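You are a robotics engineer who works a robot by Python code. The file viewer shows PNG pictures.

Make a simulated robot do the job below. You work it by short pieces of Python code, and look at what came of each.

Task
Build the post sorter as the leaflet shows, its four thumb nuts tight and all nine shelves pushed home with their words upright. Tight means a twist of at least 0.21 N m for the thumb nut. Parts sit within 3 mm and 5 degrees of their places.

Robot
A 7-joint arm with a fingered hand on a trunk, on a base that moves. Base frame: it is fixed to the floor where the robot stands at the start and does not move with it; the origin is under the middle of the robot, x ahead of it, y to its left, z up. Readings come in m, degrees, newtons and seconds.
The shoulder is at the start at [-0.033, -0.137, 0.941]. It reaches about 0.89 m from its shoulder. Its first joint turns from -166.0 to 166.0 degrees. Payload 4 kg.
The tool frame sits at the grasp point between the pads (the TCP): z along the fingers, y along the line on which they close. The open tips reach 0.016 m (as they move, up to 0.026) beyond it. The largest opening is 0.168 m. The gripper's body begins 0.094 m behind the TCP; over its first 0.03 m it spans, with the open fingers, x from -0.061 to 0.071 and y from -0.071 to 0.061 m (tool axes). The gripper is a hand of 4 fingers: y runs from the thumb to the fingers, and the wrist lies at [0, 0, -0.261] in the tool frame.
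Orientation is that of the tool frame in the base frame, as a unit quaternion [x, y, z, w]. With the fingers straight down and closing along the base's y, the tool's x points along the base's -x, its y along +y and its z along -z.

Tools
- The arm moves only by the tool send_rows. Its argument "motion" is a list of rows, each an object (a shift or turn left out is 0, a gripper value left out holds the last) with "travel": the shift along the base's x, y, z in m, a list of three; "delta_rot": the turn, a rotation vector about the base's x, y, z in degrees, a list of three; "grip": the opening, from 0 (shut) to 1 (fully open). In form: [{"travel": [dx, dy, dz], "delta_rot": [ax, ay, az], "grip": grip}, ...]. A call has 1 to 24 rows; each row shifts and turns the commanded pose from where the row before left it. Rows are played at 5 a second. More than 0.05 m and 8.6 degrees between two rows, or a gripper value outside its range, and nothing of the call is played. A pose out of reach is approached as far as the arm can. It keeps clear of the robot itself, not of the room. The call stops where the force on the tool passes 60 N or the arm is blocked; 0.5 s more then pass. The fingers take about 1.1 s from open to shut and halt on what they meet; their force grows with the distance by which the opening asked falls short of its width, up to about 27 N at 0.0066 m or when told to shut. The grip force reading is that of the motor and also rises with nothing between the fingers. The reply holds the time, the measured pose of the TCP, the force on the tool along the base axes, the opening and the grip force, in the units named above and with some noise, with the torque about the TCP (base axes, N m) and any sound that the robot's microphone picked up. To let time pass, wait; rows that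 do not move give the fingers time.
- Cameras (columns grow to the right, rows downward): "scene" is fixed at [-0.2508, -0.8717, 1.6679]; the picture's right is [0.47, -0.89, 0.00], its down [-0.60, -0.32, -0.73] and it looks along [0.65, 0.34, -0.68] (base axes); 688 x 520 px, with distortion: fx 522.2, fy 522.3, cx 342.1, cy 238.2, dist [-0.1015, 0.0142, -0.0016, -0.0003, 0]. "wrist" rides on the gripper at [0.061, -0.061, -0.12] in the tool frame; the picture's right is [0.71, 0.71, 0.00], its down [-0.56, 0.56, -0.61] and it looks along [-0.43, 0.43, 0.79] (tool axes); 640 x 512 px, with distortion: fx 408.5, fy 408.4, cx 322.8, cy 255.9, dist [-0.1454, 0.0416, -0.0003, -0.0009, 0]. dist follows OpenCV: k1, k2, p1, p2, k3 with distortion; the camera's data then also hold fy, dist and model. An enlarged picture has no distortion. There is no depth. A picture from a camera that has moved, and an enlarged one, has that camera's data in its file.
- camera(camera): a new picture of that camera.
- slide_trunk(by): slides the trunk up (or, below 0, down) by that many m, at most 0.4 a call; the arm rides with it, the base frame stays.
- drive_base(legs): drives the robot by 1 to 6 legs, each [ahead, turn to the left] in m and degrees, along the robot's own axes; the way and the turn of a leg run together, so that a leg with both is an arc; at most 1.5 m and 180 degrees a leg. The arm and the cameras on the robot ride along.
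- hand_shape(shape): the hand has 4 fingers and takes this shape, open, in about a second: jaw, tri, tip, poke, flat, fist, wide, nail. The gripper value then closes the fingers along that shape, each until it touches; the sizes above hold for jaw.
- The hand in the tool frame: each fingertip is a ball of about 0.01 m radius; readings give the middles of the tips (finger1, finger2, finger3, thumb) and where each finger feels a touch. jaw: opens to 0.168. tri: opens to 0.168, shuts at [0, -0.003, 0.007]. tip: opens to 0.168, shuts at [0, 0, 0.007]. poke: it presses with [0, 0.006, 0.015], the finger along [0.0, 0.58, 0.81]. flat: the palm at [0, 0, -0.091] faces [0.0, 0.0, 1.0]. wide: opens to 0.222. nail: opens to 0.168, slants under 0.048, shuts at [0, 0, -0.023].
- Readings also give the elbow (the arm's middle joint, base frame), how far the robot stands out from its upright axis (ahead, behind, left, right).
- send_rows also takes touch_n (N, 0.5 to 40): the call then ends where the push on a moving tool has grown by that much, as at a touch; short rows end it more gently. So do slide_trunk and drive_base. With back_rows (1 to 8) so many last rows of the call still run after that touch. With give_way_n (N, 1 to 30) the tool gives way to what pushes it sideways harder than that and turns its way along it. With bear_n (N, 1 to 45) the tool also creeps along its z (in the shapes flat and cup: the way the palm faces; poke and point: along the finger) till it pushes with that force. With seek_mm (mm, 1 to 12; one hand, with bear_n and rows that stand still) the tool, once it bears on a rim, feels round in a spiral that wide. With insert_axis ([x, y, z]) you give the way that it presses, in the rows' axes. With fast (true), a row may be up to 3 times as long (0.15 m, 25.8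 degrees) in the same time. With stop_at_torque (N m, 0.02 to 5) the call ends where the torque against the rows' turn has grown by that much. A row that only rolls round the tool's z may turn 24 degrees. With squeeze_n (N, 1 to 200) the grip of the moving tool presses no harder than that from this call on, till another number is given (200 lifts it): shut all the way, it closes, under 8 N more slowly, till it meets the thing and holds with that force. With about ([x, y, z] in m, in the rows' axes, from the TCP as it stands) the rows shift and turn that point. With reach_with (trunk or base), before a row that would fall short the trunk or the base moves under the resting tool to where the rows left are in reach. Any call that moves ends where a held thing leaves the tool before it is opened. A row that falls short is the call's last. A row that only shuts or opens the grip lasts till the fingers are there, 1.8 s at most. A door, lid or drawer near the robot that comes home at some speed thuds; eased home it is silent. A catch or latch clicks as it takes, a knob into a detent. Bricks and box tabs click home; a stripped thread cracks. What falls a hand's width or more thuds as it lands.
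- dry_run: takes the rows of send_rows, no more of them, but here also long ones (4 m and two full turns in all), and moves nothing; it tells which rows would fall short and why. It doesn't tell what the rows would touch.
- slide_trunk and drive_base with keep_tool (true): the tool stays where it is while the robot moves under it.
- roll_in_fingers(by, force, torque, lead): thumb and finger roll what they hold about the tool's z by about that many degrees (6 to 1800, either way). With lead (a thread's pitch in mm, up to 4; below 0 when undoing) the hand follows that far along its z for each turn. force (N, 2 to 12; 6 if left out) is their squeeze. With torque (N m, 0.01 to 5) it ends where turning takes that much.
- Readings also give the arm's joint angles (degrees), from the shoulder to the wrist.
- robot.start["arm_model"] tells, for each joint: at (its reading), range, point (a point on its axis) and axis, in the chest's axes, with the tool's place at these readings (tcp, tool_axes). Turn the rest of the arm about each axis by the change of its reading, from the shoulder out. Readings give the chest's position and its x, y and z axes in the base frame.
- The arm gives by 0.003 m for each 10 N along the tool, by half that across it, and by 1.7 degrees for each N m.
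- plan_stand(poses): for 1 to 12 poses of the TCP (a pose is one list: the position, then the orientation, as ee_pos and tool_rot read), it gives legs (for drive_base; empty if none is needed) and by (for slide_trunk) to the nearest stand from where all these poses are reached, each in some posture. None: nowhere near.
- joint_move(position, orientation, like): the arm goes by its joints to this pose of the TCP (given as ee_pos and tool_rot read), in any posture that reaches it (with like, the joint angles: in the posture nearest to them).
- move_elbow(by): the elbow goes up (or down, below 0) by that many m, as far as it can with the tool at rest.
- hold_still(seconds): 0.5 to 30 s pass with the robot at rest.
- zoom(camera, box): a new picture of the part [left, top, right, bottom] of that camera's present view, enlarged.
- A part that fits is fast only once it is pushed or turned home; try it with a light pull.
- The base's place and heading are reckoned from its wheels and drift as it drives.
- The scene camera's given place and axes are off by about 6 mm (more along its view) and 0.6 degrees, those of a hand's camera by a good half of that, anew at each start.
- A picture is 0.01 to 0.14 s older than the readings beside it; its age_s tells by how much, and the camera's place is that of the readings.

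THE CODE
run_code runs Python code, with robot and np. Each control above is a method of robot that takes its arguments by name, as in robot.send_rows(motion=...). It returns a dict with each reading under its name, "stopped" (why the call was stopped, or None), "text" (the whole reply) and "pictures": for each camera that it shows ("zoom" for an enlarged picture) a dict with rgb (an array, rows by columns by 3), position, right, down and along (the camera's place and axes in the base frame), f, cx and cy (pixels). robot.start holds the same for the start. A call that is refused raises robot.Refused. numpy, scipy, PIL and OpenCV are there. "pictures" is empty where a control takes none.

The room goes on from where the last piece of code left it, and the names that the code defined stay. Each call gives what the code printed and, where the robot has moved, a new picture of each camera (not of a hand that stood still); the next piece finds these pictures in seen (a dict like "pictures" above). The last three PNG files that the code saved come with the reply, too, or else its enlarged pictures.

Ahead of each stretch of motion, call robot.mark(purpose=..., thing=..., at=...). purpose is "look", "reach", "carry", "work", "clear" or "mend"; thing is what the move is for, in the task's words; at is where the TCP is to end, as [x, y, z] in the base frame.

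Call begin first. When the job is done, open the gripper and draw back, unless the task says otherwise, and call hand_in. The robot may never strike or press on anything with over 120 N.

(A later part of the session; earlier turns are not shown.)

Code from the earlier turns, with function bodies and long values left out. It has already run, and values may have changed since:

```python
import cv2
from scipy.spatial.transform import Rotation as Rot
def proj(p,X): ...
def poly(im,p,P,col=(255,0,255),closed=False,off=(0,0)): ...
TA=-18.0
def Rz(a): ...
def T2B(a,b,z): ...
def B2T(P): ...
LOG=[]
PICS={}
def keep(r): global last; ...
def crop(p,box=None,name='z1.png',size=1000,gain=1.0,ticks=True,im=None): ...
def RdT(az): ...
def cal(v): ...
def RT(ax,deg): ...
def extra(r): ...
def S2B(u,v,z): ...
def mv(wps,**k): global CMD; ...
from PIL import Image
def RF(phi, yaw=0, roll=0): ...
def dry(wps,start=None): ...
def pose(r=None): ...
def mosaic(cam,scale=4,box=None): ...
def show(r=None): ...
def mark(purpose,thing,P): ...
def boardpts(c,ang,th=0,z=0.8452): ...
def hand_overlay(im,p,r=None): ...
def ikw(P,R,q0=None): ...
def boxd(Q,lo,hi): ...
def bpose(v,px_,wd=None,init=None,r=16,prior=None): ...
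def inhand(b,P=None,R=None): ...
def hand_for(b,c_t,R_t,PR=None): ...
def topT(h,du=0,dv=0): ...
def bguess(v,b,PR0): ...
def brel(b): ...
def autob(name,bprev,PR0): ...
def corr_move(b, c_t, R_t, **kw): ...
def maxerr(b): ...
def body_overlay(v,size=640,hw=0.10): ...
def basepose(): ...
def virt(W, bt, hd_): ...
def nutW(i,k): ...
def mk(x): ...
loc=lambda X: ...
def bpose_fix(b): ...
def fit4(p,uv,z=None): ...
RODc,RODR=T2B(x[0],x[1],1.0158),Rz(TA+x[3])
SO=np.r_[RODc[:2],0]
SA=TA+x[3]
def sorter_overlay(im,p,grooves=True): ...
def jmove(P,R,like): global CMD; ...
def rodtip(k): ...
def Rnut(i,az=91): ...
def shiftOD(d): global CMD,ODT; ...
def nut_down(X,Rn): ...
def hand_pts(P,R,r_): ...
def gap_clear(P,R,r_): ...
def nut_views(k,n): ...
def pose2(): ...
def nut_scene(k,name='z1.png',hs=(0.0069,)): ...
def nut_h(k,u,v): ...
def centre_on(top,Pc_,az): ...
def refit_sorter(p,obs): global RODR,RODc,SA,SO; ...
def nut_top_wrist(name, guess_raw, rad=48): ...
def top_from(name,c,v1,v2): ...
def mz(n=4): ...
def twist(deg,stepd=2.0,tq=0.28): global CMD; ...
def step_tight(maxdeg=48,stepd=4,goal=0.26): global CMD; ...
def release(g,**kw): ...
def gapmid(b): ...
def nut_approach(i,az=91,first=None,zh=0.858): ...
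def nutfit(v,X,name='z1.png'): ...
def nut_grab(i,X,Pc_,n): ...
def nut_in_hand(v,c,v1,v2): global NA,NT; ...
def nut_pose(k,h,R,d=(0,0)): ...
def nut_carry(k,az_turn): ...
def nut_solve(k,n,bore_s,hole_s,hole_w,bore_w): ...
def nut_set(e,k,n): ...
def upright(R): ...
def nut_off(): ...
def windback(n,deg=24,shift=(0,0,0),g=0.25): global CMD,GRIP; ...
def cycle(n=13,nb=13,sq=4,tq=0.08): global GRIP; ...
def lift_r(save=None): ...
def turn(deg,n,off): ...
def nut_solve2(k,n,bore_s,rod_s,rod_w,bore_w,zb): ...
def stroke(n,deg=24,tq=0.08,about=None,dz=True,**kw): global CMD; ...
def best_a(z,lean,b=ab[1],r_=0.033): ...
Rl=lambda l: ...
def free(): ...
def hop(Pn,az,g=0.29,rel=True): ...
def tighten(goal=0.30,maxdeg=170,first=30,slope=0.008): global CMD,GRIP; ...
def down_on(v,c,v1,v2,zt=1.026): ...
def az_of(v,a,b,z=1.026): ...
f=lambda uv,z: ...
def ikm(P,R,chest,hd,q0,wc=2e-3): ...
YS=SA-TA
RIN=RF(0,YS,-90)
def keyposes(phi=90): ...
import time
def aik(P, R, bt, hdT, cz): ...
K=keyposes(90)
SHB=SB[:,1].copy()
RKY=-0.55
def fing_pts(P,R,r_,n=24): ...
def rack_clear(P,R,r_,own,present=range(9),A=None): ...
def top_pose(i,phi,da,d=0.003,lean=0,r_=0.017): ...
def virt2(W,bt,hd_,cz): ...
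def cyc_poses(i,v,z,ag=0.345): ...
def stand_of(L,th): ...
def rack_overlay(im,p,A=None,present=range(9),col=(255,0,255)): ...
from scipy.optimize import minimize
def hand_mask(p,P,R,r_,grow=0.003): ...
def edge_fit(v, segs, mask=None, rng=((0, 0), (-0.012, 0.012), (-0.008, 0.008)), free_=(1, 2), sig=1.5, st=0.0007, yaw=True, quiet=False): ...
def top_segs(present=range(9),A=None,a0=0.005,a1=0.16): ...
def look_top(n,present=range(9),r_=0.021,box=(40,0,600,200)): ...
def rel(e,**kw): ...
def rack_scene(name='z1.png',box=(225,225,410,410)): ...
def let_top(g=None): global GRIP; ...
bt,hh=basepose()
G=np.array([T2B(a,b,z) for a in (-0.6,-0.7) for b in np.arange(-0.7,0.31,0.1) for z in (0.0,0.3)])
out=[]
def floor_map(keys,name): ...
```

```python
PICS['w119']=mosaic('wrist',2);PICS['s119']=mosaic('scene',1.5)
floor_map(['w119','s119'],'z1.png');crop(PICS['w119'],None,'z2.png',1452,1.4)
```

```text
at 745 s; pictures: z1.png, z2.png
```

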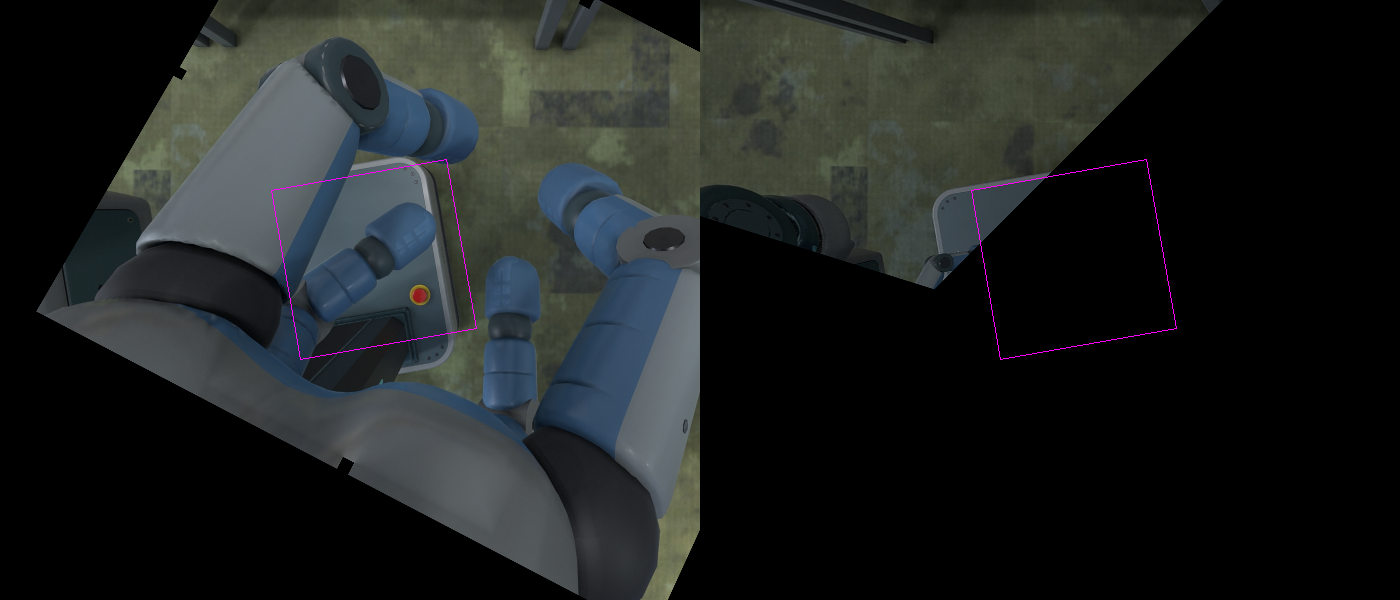

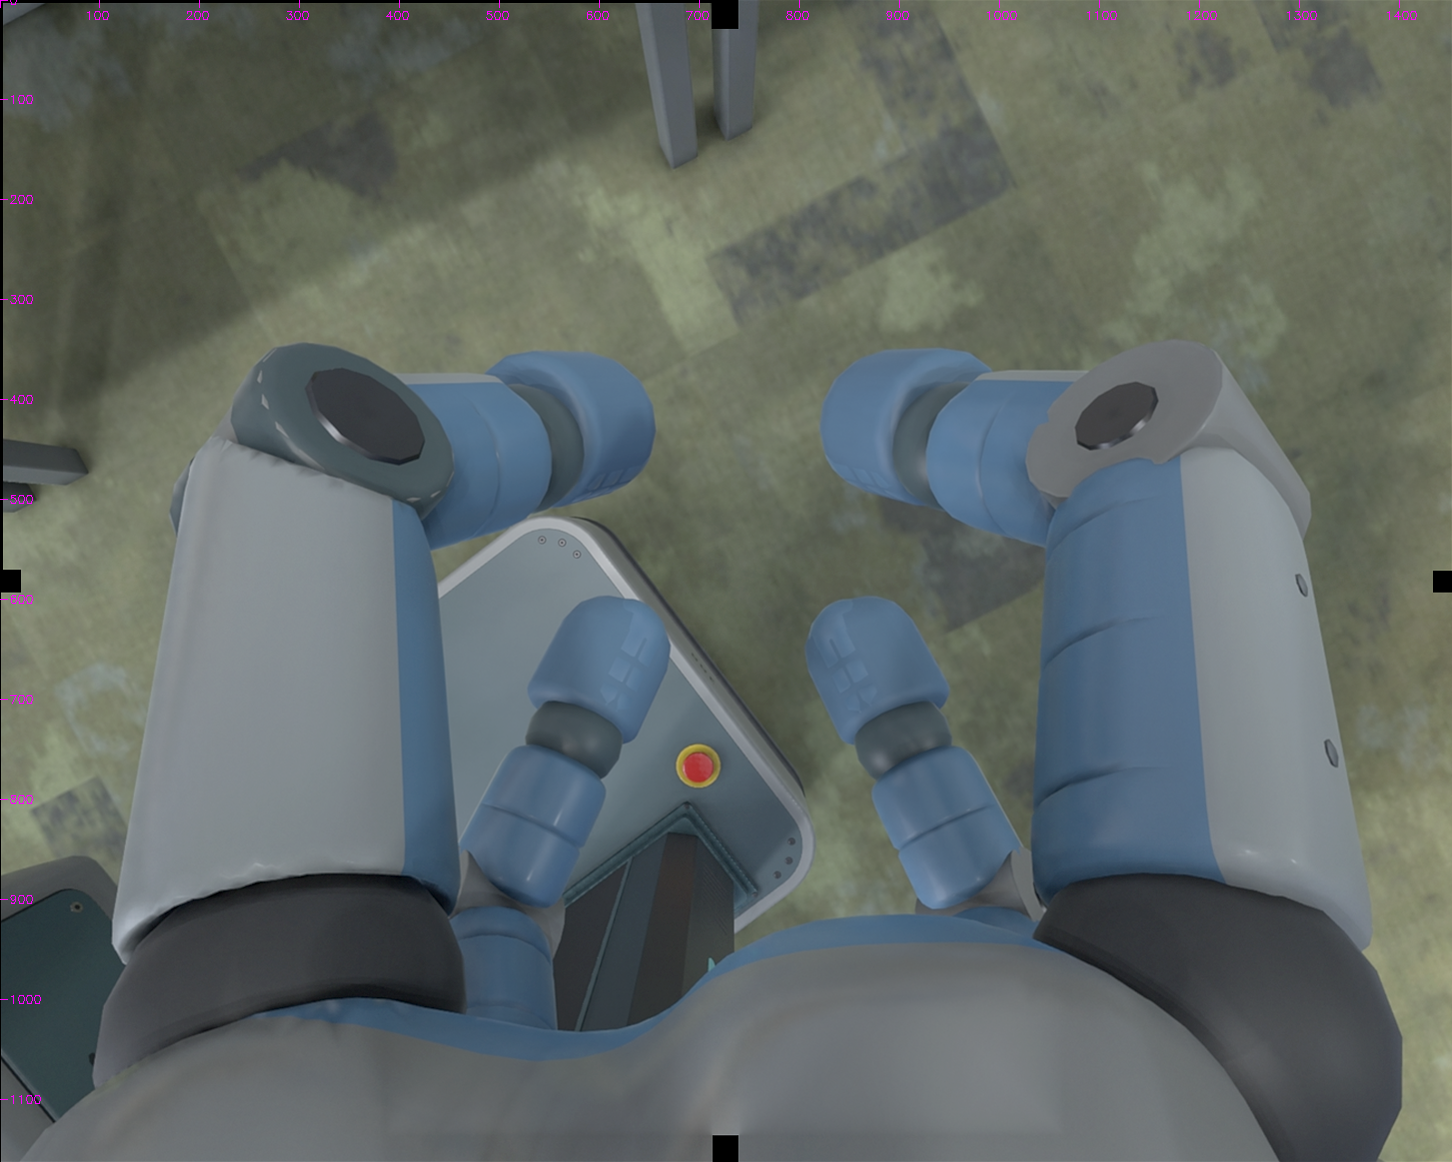

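```python
def dense(W,st=0.03,an=8):
    out=[W[0][:2]]
    for w in W[1:]:
        P0,R0=out[-1];rv=Rot.from_matrix(w[1]@R0.T).as_rotvec();n=max(1,int(np.ceil(max(np.linalg.norm(w[0]-P0)/st,np.degrees(np.linalg.norm(rv))/an))))
        out+=[(P0+(w[0]-P0)*k/n,Rot.from_rotvec(rv*k/n).as_matrix()@R0) for k in range(1,n+1)]
    return out
def dp(W,bt,hh,cz,jump=20,trace=False):
    D=dense(W);V=None;hist=[]
    for P,R in D:
        q,m=aik(P,R,bt,hh,cz);m=np.minimum(m,90*np.abs(np.cos(np.radians(q[:,5])))+5)
        if V is None: V=m.copy();bp=None
        else:
            okk=np.abs(q[:,None,:]-qp[None,:,:]).max(2)<jump;C=np.where(okk,V[None,:],-200)+1e-3*mp[None,:];bp=C.argmax(1);V=np.minimum(m,np.where(okk,V[None,:],-200)[np.arange(len(q)),bp])
        qp,mp=q,m;hist.append((q,m,bp))
    if trace:
        i=V.argmax();tr=[]
        for (q,m,bp),(P,R) in zip(hist[::-1],D[::-1]):
            tr.append((B2T(P).round(2).tolist(),q[i].round(0).tolist(),round(m[i])));i=bp[i] if bp is not None else i
        return V.max(),tr[::-1]
    return V.max()
def cyc2(i,v,z,ag,yaw=0):
    R0=RF(0,RKY);b=SHB[i]
    return [(T2B(ag-0.04,b,0.889),R0),(T2B(ag,b,0.889),R0),(T2B(0.26,b,1.02),R0),(T2B(0.25,(b+v)/2,1.02),RF(0,yaw,-45)),(S2B(-0.255,v+0.02,z+0.01),RIN),(S2B(-0.108,v,z),RIN)]
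CY=[cyc2(0,0.1335,0.8585,0.35),cyc2(6,0.1335,0.9425,0.35),cyc2(2,-0.1335,0.8585,0.405),cyc2(8,-0.1335,0.9425,0.405)]
t0=time.time()
for bt_,h_ in (((-0.28,-0.22),10),((-0.28,-0.34),0),((-0.28,-0.44),0),((-0.28,-0.10),0),((-0.36,-0.24),0),((-0.38,-0.40),36),((-0.42,-0.24),0)):
    print(bt_,[(cz,[int(dp(W,bt_,h_,cz)) for W in CY]) for cz in (0.58,0.75,0.95,1.1)])
print(time.time()-t0)
```

```text
(-0.28, -0.22) [(0.58, [-99, -99, 7, 4]), (0.75, [5, -1, 4, 6]), (0.95, [1, -1, -6, -1]), (1.1, [-26, -29, -15, -16])]
(-0.28, -0.34) [(0.58, [10, -99, 0, 0]), (0.75, [18, 2, 10, 2]), (0.95, [4, 0, 1, -1]), (1.1, [-22, -30, -16, -30])]
(-0.28, -0.44) [(0.58, [-99, -99, 19, -99]), (0.75, [25, -99, 26, 3]), (0.95, [18, 2, 9, 0]), (1.1, [-99, -28, -9, -24])]
(-0.28, -0.1) [(0.58, [0, -99, 21, -99]), (0.75, [0, -1, 6, 13]), (0.95, [-4, -3, -8, 0]), (1.1, [-27, -31, -16, -22])]
(-0.36, -0.24) [(0.58, [37, 25, 38, 11]), (0.75, [28, 23, 23, 24]), (0.95, [16, 9, 13, 11]), (1.1, [5, 3, 3, 3])]
(-0.38, -0.4) [(0.58, [-99, -99, 40, 36]), (0.75, [38, 23, 39, 29]), (0.95, [26, 18, 24, 16]), (1.1, [-99, 10, 14, 9])]
(-0.42, -0.24) [(0.58, [39, -99, 38, -99]), (0.75, [40, 34, 33, 35]), (0.95, [28, 17, 22, 22]), (1.1, [16, 13, 14, 13])]
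8.21479606628418
at 745 s; pictures: none, as the robot has not moved
```

```python
for Pl,az in ((T2B(-0.50,-0.66,1.05),-75),(T2B(-0.45,-0.68,1.08),-70)):
    W=[(Pl,RT([np.sin(np.radians(az)),-np.cos(np.radians(az)),0],-8)@RdT(az),0.75)]
    print(B2T(W[0][1][:,2]).round(2),dry(W).split('\n')[0])
    q,m=aik(W[0][0],W[0][1],*basepose(),1.1);print(q[m.argmax()].round(0),m.max())
```

```text
[-0.04  0.13 -0.99] every row is in reach
[120.   7.  18.  86.  34.  81.  60.] 34.46313979397024
[-0.05  0.13 -0.99] would fall short: row 1 (row 1: the arm can't take that pose from this posture; short by 0.007 m and 1.0 degrees; another posture of the arm reaches the last pose; with reach_with the robot looks for a place from which the rows are in reach)
[ 80.  66.  36.  52. -53.  99. 122.] 15.819691490956203
at 745 s; pictures: scene, wrist
```

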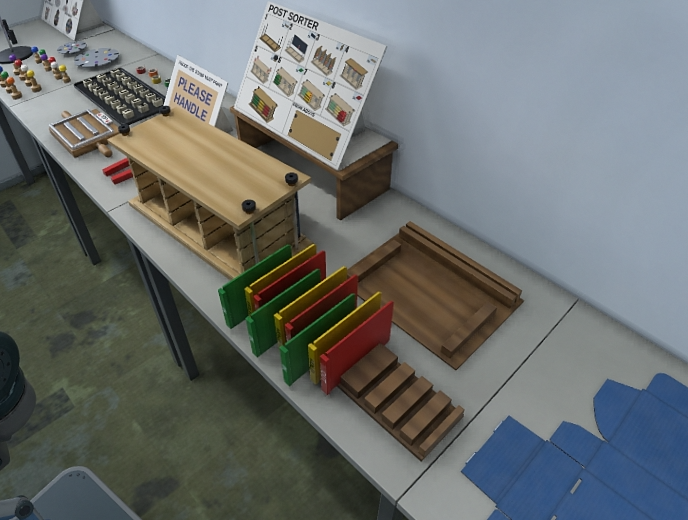

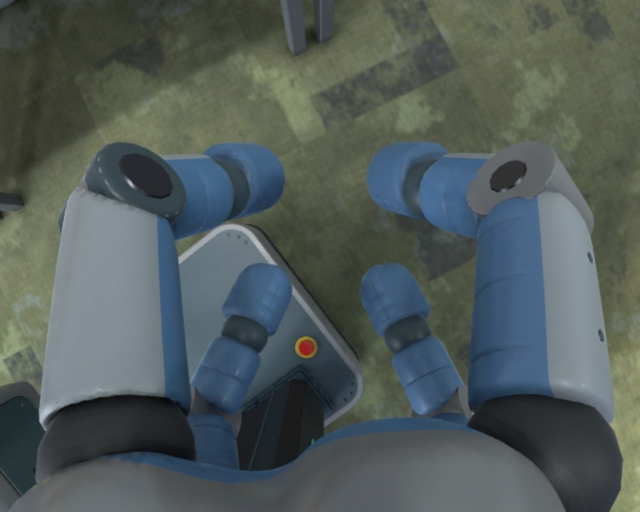

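```python
Pl=T2B(-0.49,-0.64,1.0);Rl_=RdT(-65)
mark('look','what stands behind the base',Pl)
r=mv([(Pl,Rl_,0.75)])
PICS['w120']=mosaic('wrist',2);floor_map(['w120'],'z1.png');crop(PICS['w120'],None,'z2.png',1200,1.3)
```

```text
t 746.9 stop None T [-0.4917 -0.6377  1.0009] F [-0.8  0.4 -1.4] M [0.   0.02 0.  ] w 0.1258 gf 0.0 q [72.0, 79.4, 30.0, 76.7, -0.5, 73.2, 59.4] chest z 1.1005
   err mm [-1.7  2.3  0.9] deg [-0.24 -0.08 -0.51] tips [[0.072, 0.0002, 0.0075], [-0.0005, 0.0724, 0.0071], [-0.0721, 0.0003, 0.0063], [-0.0003, -0.0715, 0.0063]]
at 747 s; pictures: scene, wrist, z1.png, z2.png
```

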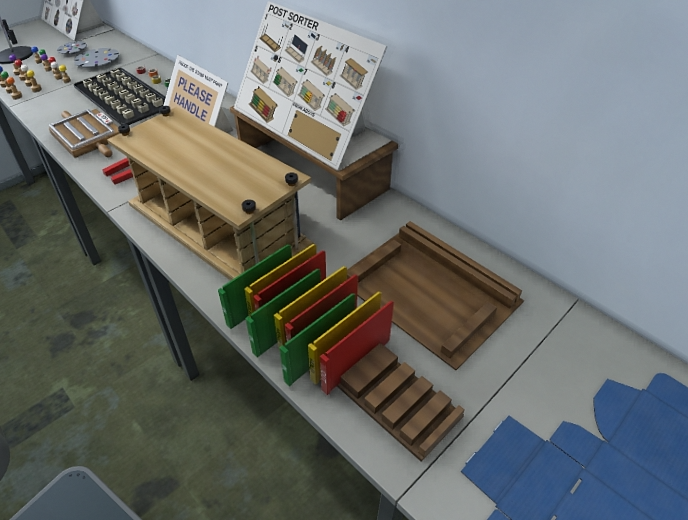

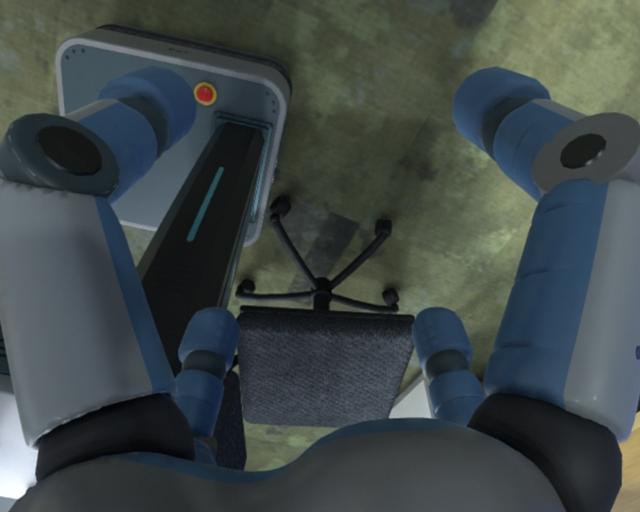

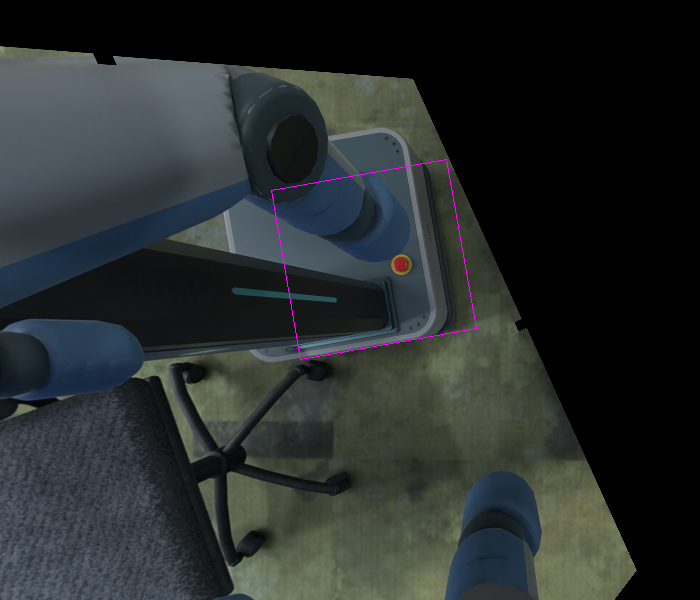

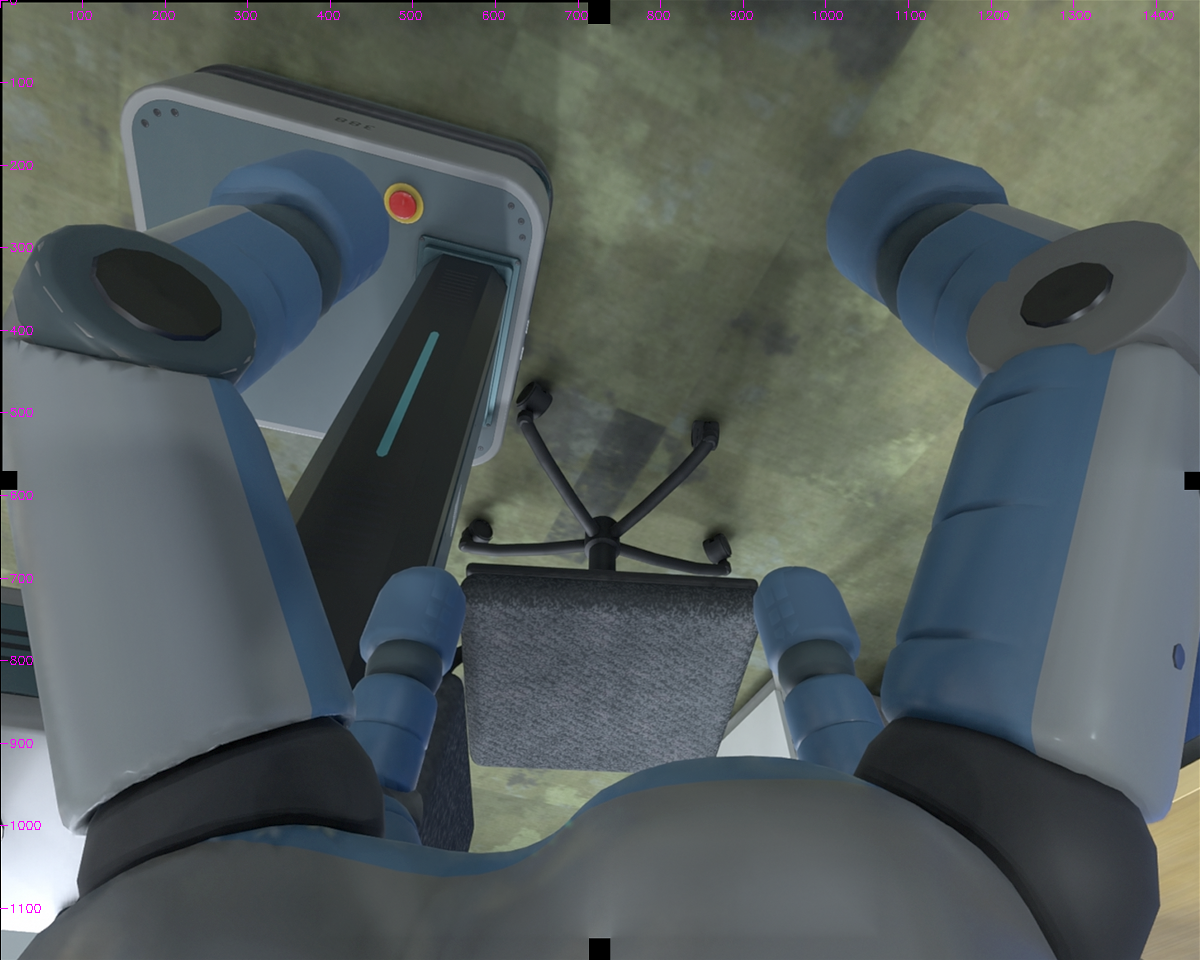

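```python
def cyc3(i,v,z,ag):
    R0=RF(0,RKY);b=SHB[i]
    return [(T2B(ag-0.045,b,0.889),R0),(T2B(ag,b,0.889),R0),(T2B(0.2,b,0.905),R0),(S2B(-0.275,v+0.02-0.03,z+0.01),RIN),(S2B(-0.246,v+0.02,z),RIN),(S2B(-0.108,v,z),RIN),(S2B(-0.18,v,z),RIN),(T2B(0.27,b,0.9),R0)]
CY=[cyc3(0,0.1335,0.8585,0.35),cyc3(6,0.1335,0.9425,0.35),cyc3(7,0,0.9425,0.375),cyc3(2,-0.1335,0.8585,0.405),cyc3(8,-0.1335,0.9425,0.405)]
cast=np.array([-0.61,-0.054])
def cast_gap(bt_,h_):
    l=Rz(-h_)[:2,:2]@(cast-np.array(bt_));return np.hypot(*np.maximum(np.abs(l)-[0.256-0.06,0.267-0.06],0))-0.06-0.03
print('gap now',cast_gap(*basepose()))
for bt_,h_ in (((-0.39,-0.32),35),((-0.43,-0.35),35),((-0.47,-0.38),35),((-0.44,-0.38),20),((-0.43,-0.33),55),((-0.47,-0.36),50)):
    print(bt_,h_,round(cast_gap(bt_,h_),3),[(cz,[int(dp(W,bt_,h_,cz)) for W in CY]) for cz in (0.62,0.7,0.78,0.86)])
```

```text
gap now 0.011169230846754322
(-0.39, -0.32) 35 0.047 [(0.62, [32, -99, 31, 28, 37]), (0.7, [23, 17, 21, 24, 28]), (0.78, [17, 9, 16, 16, 24]), (0.86, [14, 9, 14, 10, 20])]
(-0.43, -0.35) 35 0.049 [(0.62, [-99, -99, 32, 35, 37]), (0.7, [31, -99, 28, 30, 35]), (0.78, [26, 16, 21, 24, 30]), (0.86, [21, 13, 19, 20, 26])]
(-0.47, -0.38) 35 0.05 [(0.62, [-99, -99, -99, 37, 35]), (0.7, [-99, -99, 33, 38, 38]), (0.78, [-99, -99, 27, 31, 34]), (0.86, [-99, -99, 23, 29, 30])]
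(-0.44, -0.38) 20 0.067 [(0.62, [-99, -99, -99, 37, 37]), (0.7, [-99, -99, 27, 32, 33]), (0.78, [24, -99, 20, 25, 27]), (0.86, [24, 15, 18, 22, 23])]
(-0.43, -0.33) 55 0.009 [(0.62, [-99, -99, 37, 36, 35]), (0.7, [33, -99, 32, 31, 33]), (0.78, [27, 20, 25, 26, 28]), (0.86, [23, 15, 22, 20, 24])]
(-0.47, -0.36) 50 0.007 [(0.62, [-99, -99, -99, 37, 34]), (0.7, [-99, -99, 38, 39, 40]), (0.78, [-99, -99, 30, 34, 34]), (0.86, [28, -99, 26, 30, 31])]
at 747 s; pictures: none, as the robot has not moved
```

```python
m,tr=dp(CY[1],(-0.41,-0.32),35,0.7,trace=True);print(m,cast_gap((-0.41,-0.32),35))
for t in tr[::2]: print(t)
for bt_,h_ in (((-0.41,-0.32),35),((-0.42,-0.325),35),((-0.40,-0.315),35)):
    print(bt_,[(cz,[int(dp(W,bt_,h_,cz,jump=28)) for W in CY]) for cz in (0.66,0.7,0.74)])
```

```text
21.13206325380537 0.03560973105108109
([0.31, -0.47, 0.89], [100.0, -58.0, 5.0, 107.0, -7.0, -21.0, 132.0], 40)
([0.35, -0.47, 0.89], [84.0, -36.0, 7.0, 104.0, -13.0, -20.0, 131.0], 41)
([0.3, -0.47, 0.89], [100.0, -58.0, 3.0, 107.0, -7.0, -20.0, 132.0], 40)
([0.25, -0.47, 0.9], [116.0, -76.0, 1.0, 108.0, -4.0, -19.0, 134.0], 38)
([0.2, -0.47, 0.9], [128.0, -89.0, -2.0, 111.0, -4.0, -19.0, 134.0], 36)
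([0.2, -0.41, 0.91], [124.0, -99.0, -4.0, 112.0, 11.0, -18.0, 129.0], 35)
([0.2, -0.36, 0.91], [112.0, -102.0, -7.0, 115.0, 26.0, -17.0, 125.0], 32)
([0.21, -0.3, 0.92], [100.0, -105.0, -8.0, 116.0, 41.0, -15.0, 120.0], 30)
([0.21, -0.24, 0.92], [84.0, -102.0, -9.0, 117.0, 53.0, -12.0, 113.0], 30)
([0.21, -0.18, 0.93], [56.0, -83.0, -16.0, 123.0, 62.0, -9.0, 105.0], 22)
([0.21, -0.12, 0.93], [32.0, -60.0, -20.0, 125.0, 62.0, -8.0, 94.0], 22)
([0.21, -0.07, 0.94], [8.0, -28.0, -20.0, 123.0, 52.0, -9.0, 83.0], 24)
([0.22, -0.01, 0.94], [-16.0, 8.0, -13.0, 116.0, 40.0, -10.0, 71.0], 31)
([0.22, 0.05, 0.95], [-40.0, 38.0, 1.0, 100.0, 34.0, -9.0, 60.0], 47)
([0.22, 0.11, 0.95], [-68.0, 67.0, 24.0, 68.0, 32.0, -2.0, 46.0], 52)
([0.25, 0.14, 0.94], [-64.0, 61.0, 32.0, 57.0, 34.0, 1.0, 45.0], 50)
([0.3, 0.14, 0.94], [-48.0, 46.0, 34.0, 55.0, 32.0, 1.0, 44.0], 52)
([0.36, 0.13, 0.94], [-24.0, 19.0, 35.0, 52.0, 36.0, 2.0, 43.0], 48)
([0.36, 0.13, 0.94], [-24.0, 20.0, 35.0, 52.0, 35.0, 2.0, 43.0], 49)
([0.31, 0.13, 0.94], [-44.0, 43.0, 32.0, 58.0, 31.0, 0.0, 45.0], 53)
([0.31, 0.07, 0.94], [-52.0, 60.0, 27.0, 66.0, 23.0, -3.0, 55.0], 61)
([0.31, 0.01, 0.93], [-52.0, 68.0, 21.0, 77.0, 15.0, -8.0, 64.0], 67)
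([0.3, -0.04, 0.93], [-48.0, 72.0, 14.0, 87.0, 8.0, -12.0, 72.0], 60)
([0.3, -0.1, 0.93], [-44.0, 78.0, 9.0, 94.0, -2.0, -14.0, 79.0], 53)
([0.29, -0.16, 0.92], [-40.0, 85.0, 7.0, 98.0, -12.0, -16.0, 85.0], 49)
([0.29, -0.22, 0.92], [-32.0, 88.0, 4.0, 102.0, -23.0, -16.0, 90.0], 45)
([0.28, -0.27, 0.91], [-24.0, 91.0, 4.0, 104.0, -34.0, -16.0, 95.0], 43)
([0.28, -0.33, 0.91], [-16.0, 93.0, 5.0, 103.0, -44.0, -15.0, 101.0], 40)
([0.28, -0.39, 0.91], [-16.0, 101.0, 13.0, 95.0, -51.0, -12.0, 109.0], 33)
([0.27, -0.44, 0.9], [-16.0, 107.0, 22.0, 82.0, -57.0, -8.0, 119.0], 27)
(-0.41, -0.32) [(0.66, [31, -99, 30, 31, 37]), (0.7, [27, 21, 25, 26, 32]), (0.74, [23, 17, 21, 22, 31])]
(-0.42, -0.325) [(0.66, [33, -99, 31, 31, 38]), (0.7, [29, 23, 27, 27, 34]), (0.74, [25, 19, 23, 25, 32])]
(-0.4, -0.315) [(0.66, [30, 24, 28, 29, 35]), (0.7, [25, 19, 24, 26, 31]), (0.74, [22, 14, 19, 22, 29])]
at 747 s; pictures: none, as the robot has not moved
```

```python
def sim(legs):
    b,h=basepose();b=b.copy();g=[]
    for L,th in legs:
        for k in range(40):
            hm=np.radians(h+th/80);b=b+L/40*np.array([np.cos(hm),np.sin(hm)]);h+=th/40;g.append(cast_gap(b,h))
    return b.round(3),round(h,1),np.round(g[3::6],3).tolist()
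legs=[[0.075,25],[-0.24,0]];print(sim(legs))
mark('reach','green shelf',T2B(0.35,-0.288,0.889))
r=keep(robot.drive_base(legs=legs));CMD=None;show(r);extra(r);print(basepose())
```

```text
(array([-0.408, -0.33 ]), np.float64(34.9), [0.011, 0.014, 0.019, 0.026, 0.034, 0.044, 0.055, 0.046, 0.045, 0.045, 0.045, 0.045, 0.045])
t 750.0 stop None T [-0.4121 -0.7955  1.002 ] F [0.3 0.8 0.9] M [ 0.    0.02 -0.02] w 0.1263 gf 0.0 q [71.6, 79.5, 29.8, 77.0, 0.0, 72.9, 58.9] chest z 1.1007
(array([-0.3996, -0.3285]), np.float64(35.31355294180531))
at 750 s; pictures: scene, wrist
```

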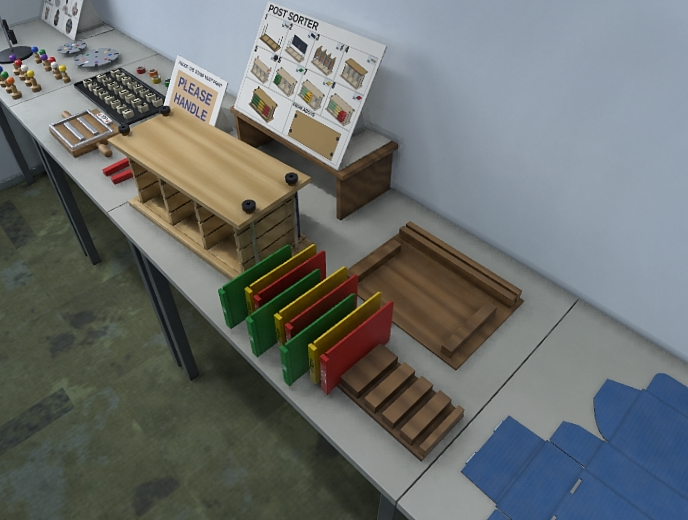

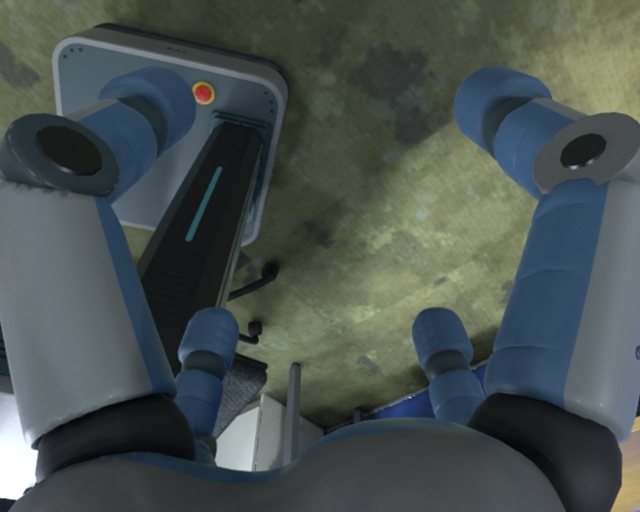

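```python
PICS['s121']=mosaic('scene',6,(105,95,315,300));p=cal('s121')
im=(255*(p['rgb']/255.)**(1/1.7)).astype(np.uint8).copy()
crop(p,(100,380,620,900),'z1.png',1400,1,im=im)
im2=im.copy()
for v in (0.2,0.0668,-0.0668,-0.2):
    for dv in (0.007,-0.007): poly(im2,p,np.array([S2B(-0.0835,v+dv,0.82),S2B(-0.0835,v+dv,0.985)]),(0,255,255))
    for z in (0.8585,0.9005,0.9425):
        for dz in (-0.003,0.003): poly(im2,p,np.array([S2B(-0.0835,v-0.007,z+dz),S2B(0.0835,v-0.007,z+dz)]),(255,0,255))
crop(p,(100,380,1100,1200),'z2.png',1500,1,im=im2)
crop(p,(520,640,1060,1180),'z3.png',1400,1,im=im)
```

```text
at 750 s; pictures: z1.png, z2.png, z3.png
```

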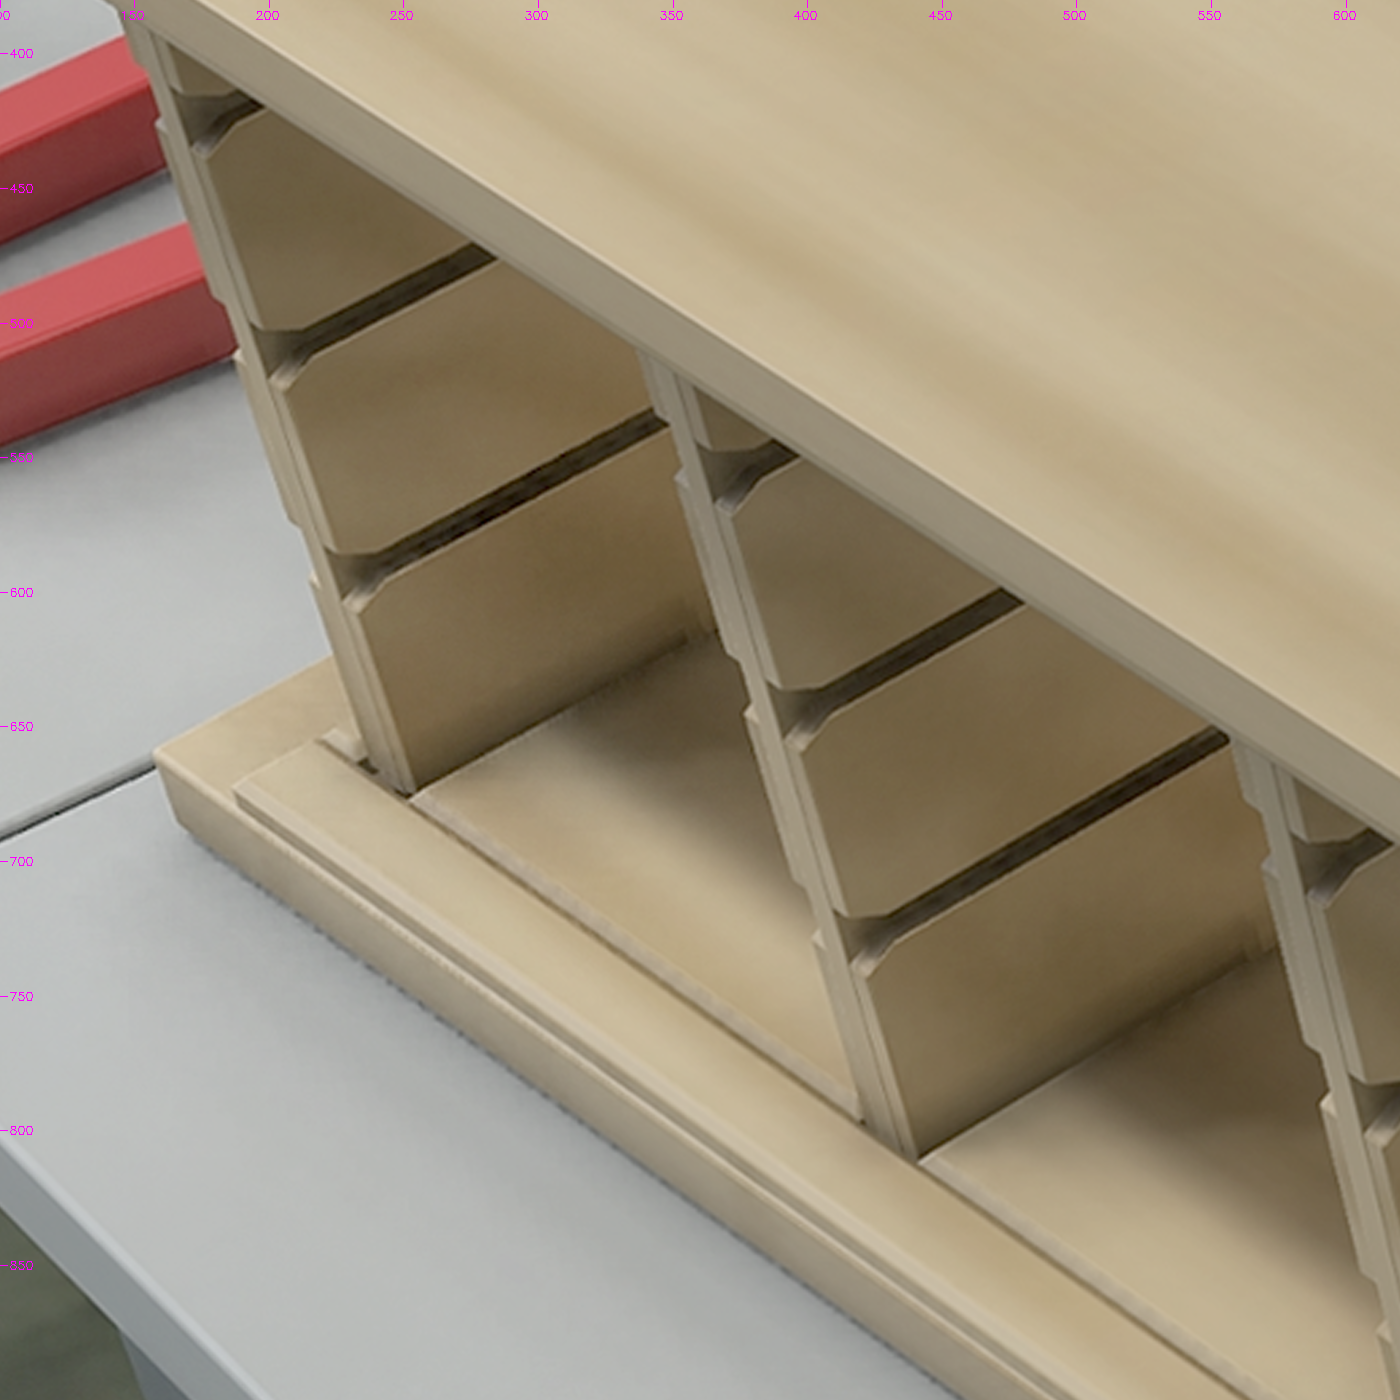

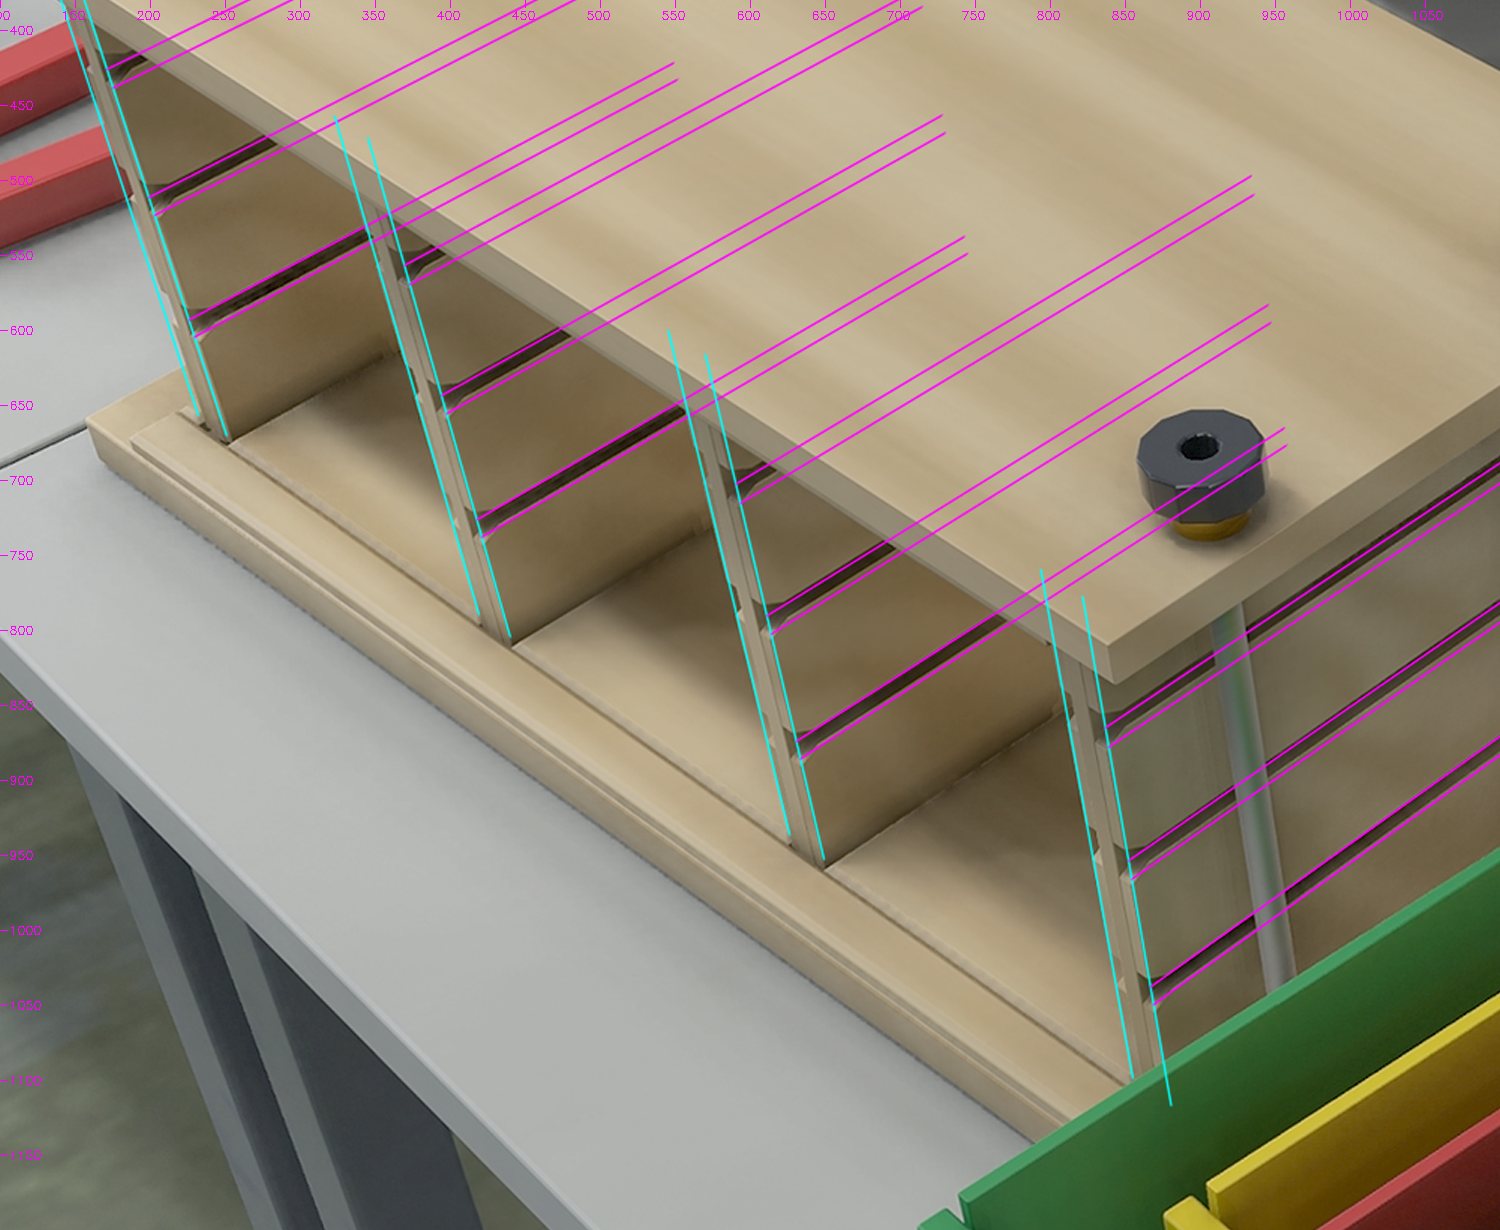

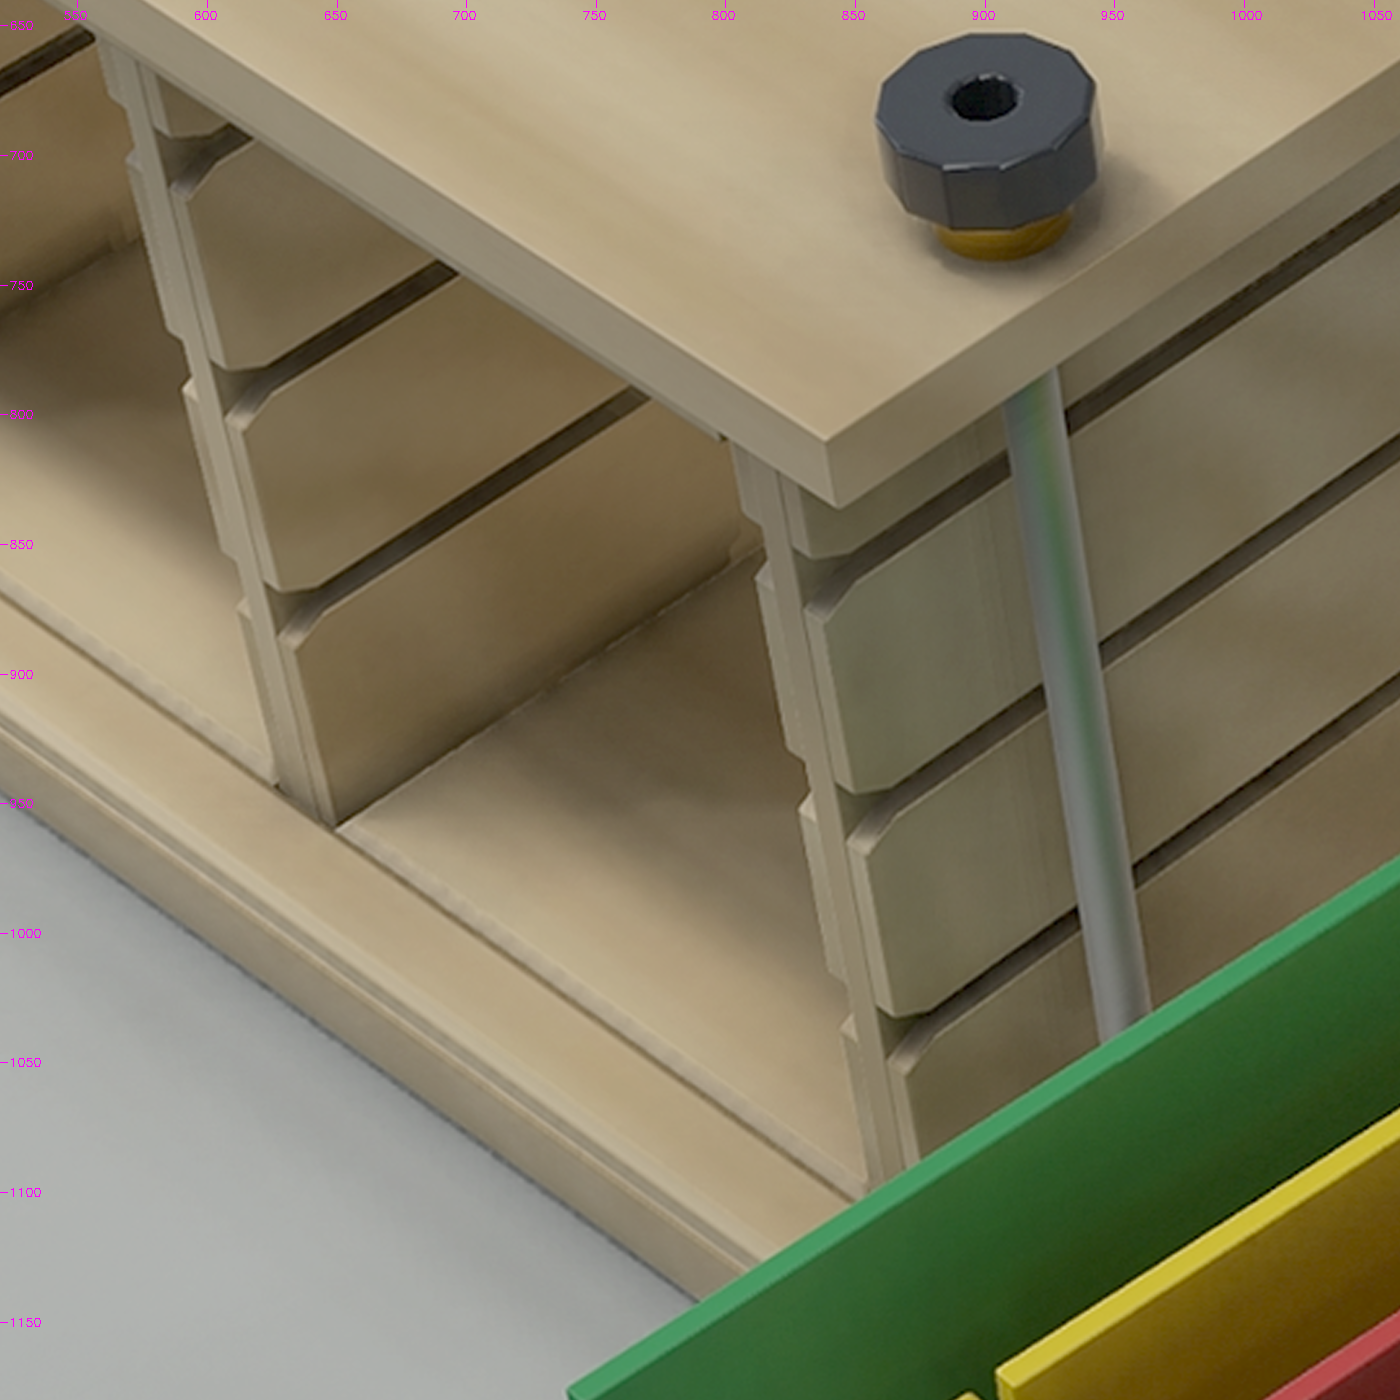

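```python
def rayhit(o,X,lo,hi):
    d=X-o;t1=(np.array(lo)-o)/d;t2=(np.array(hi)-o)/d;tn=np.minimum(t1,t2).max(1);tf=np.maximum(t1,t2).min(1);return (tn<tf)&(tf>0)&(tn<1-0.0015/np.linalg.norm(d,axis=1))
WV=np.array([0.2,0.0668,-0.0668,-0.2]);GZ=np.array([0.8585,0.9005,0.9425]);GH=0.0025;UF=-0.0835
def SBOX(): return [((-0.1025,-0.2405,0.985),(0.1025,0.2405,1.003))]+[((-0.0835,v-0.007,0.81),(0.0835,v+0.007,0.985)) for v in WV]
def s2w(Xs,x=(0,0,0)): return (Xs+[x[0],x[1],0])@Rz(SA+x[2]).T+SO
def grad_score(p,sig):
    g=cv2.GaussianBlur(p['rgb'].astype(np.float32)**0.6,(0,0),sig);return cv2.Sobel(g,cv2.CV_32F,1,0),cv2.Sobel(g,cv2.CV_32F,0,1)
def line_score(p,G,X,D,red=np.mean):
    u=proj(p,X);t=proj(p,X+D*1e-3)-u;t/=np.linalg.norm(t,axis=1,keepdims=True);u=u.astype(np.float32)
    gx,gy=[cv2.remap(g,u[:,:1],u[:,1:],cv2.INTER_LINEAR)[:,0] for g in G];return red(np.sqrt(np.linalg.norm(-gx*t[:,1:]+gy*t[:,:1],axis=1)))
def sorter_pts(gz,gh,wv):
    L=[((-0.1025,-0.23,1.003),(-0.1025,0.23,1.003)),((-0.09,-0.2405,1.003),(0.09,-0.2405,1.003)),((0.1025,-0.19,1.003),(0.1025,0.19,1.003)),((-0.09,0.2405,1.003),(-0.08,0.2405,1.003)),((-0.03,0.2405,1.003),(0.03,0.2405,1.003))]
    for v in wv:
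        L+=[((-0.07,v-0.007,z+s*gh),(0.07,v-0.007,z+s*gh)) for z in gz for s in (1,-1)]
    X=np.vstack([np.linspace(a,b,30) for a,b in L]);D=np.vstack([np.tile(np.subtract(b,a)/np.linalg.norm(np.subtract(b,a)),(30,1)) for a,b in L]);return X,D
def fit_sorter(v,groove=False,apply=True):
    global SO,SA,GZ,GH,YS,RIN,RODc,RODR
    p=cal(v);X,D=sorter_pts(GZ,GH,WV);o=(np.array(p['position'])-SO)@Rz(SA);vis=~np.any([rayhit(o,X,*b) for b in SBOX()],0);vis[:150]=True
    if not groove: vis[150:]=False
    x=np.zeros(7)
    for sig in (3,1.2):
        G=grad_score(p,sig)
        def f(y):
            X,D=sorter_pts(GZ+y[3:6],GH+y[6],WV);return -line_score(p,G,s2w(X[vis],(y[0],y[1],y[2]*200)),D[vis]@Rz(SA).T)
        n=7 if groove else 3
        o_=minimize(lambda y:f(np.r_[y,x[n:]]),x[:n],method='Nelder-Mead',options=dict(initial_simplex=np.vstack([x[:n],x[:n]+np.eye(n)*0.0007]),xatol=2e-5,fatol=1e-4,maxfev=1500));x[:n]=o_.x
    print('sorter du,dv mm',(x[:2]*1000).round(1),'dyaw',(x[2]*200).round(2),'grooves',(x[3:]*1000).round(1),'score',round(-o_.fun,2))
    if apply:
        SA=SA+x[2]*200;SO=SO+Rz(SA)@[x[0],x[1],0];GZ=GZ+x[3:6];GH=GH+x[6];YS=SA-TA;RIN=RF(0,YS,-90);RODc=np.r_[SO[:2],1.0158];RODR=Rz(SA)
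fit_sorter('s121');fit_sorter('s121',True);print(B2T(SO),YS,GZ,GH)
bt,hh=basepose()
pre=[(T2B(-0.05,-0.62,0.8),RF(45,-20),None),(T2B(0.24,-0.32,0.9),RF(0,RKY),None)]
for Wc in (pre+cyc_poses(0,0.1335,0.8585)+cyc_poses(3,0.1335,0.9)[:6],):
    print('   ',dry(virt2(Wc,bt,hh,0.70),start=pose()).split('fingertips')[0][:700].replace('\n',' | '))
```

```text
sorter du,dv mm [-0.2 -0. ] dyaw 0.06 grooves [0. 0. 0. 0.] score 3.98
sorter du,dv mm [0.1 0.1] dyaw 0.09 grooves [0.7 1.6 2.4 0. ] score 4.43
[0.5034 0.0081 0.    ] 4.713714311193051 [0.8592 0.9021 0.9449] 0.00250728988387089
    every row is in reach |
at 750 s; pictures: scene, wrist
```

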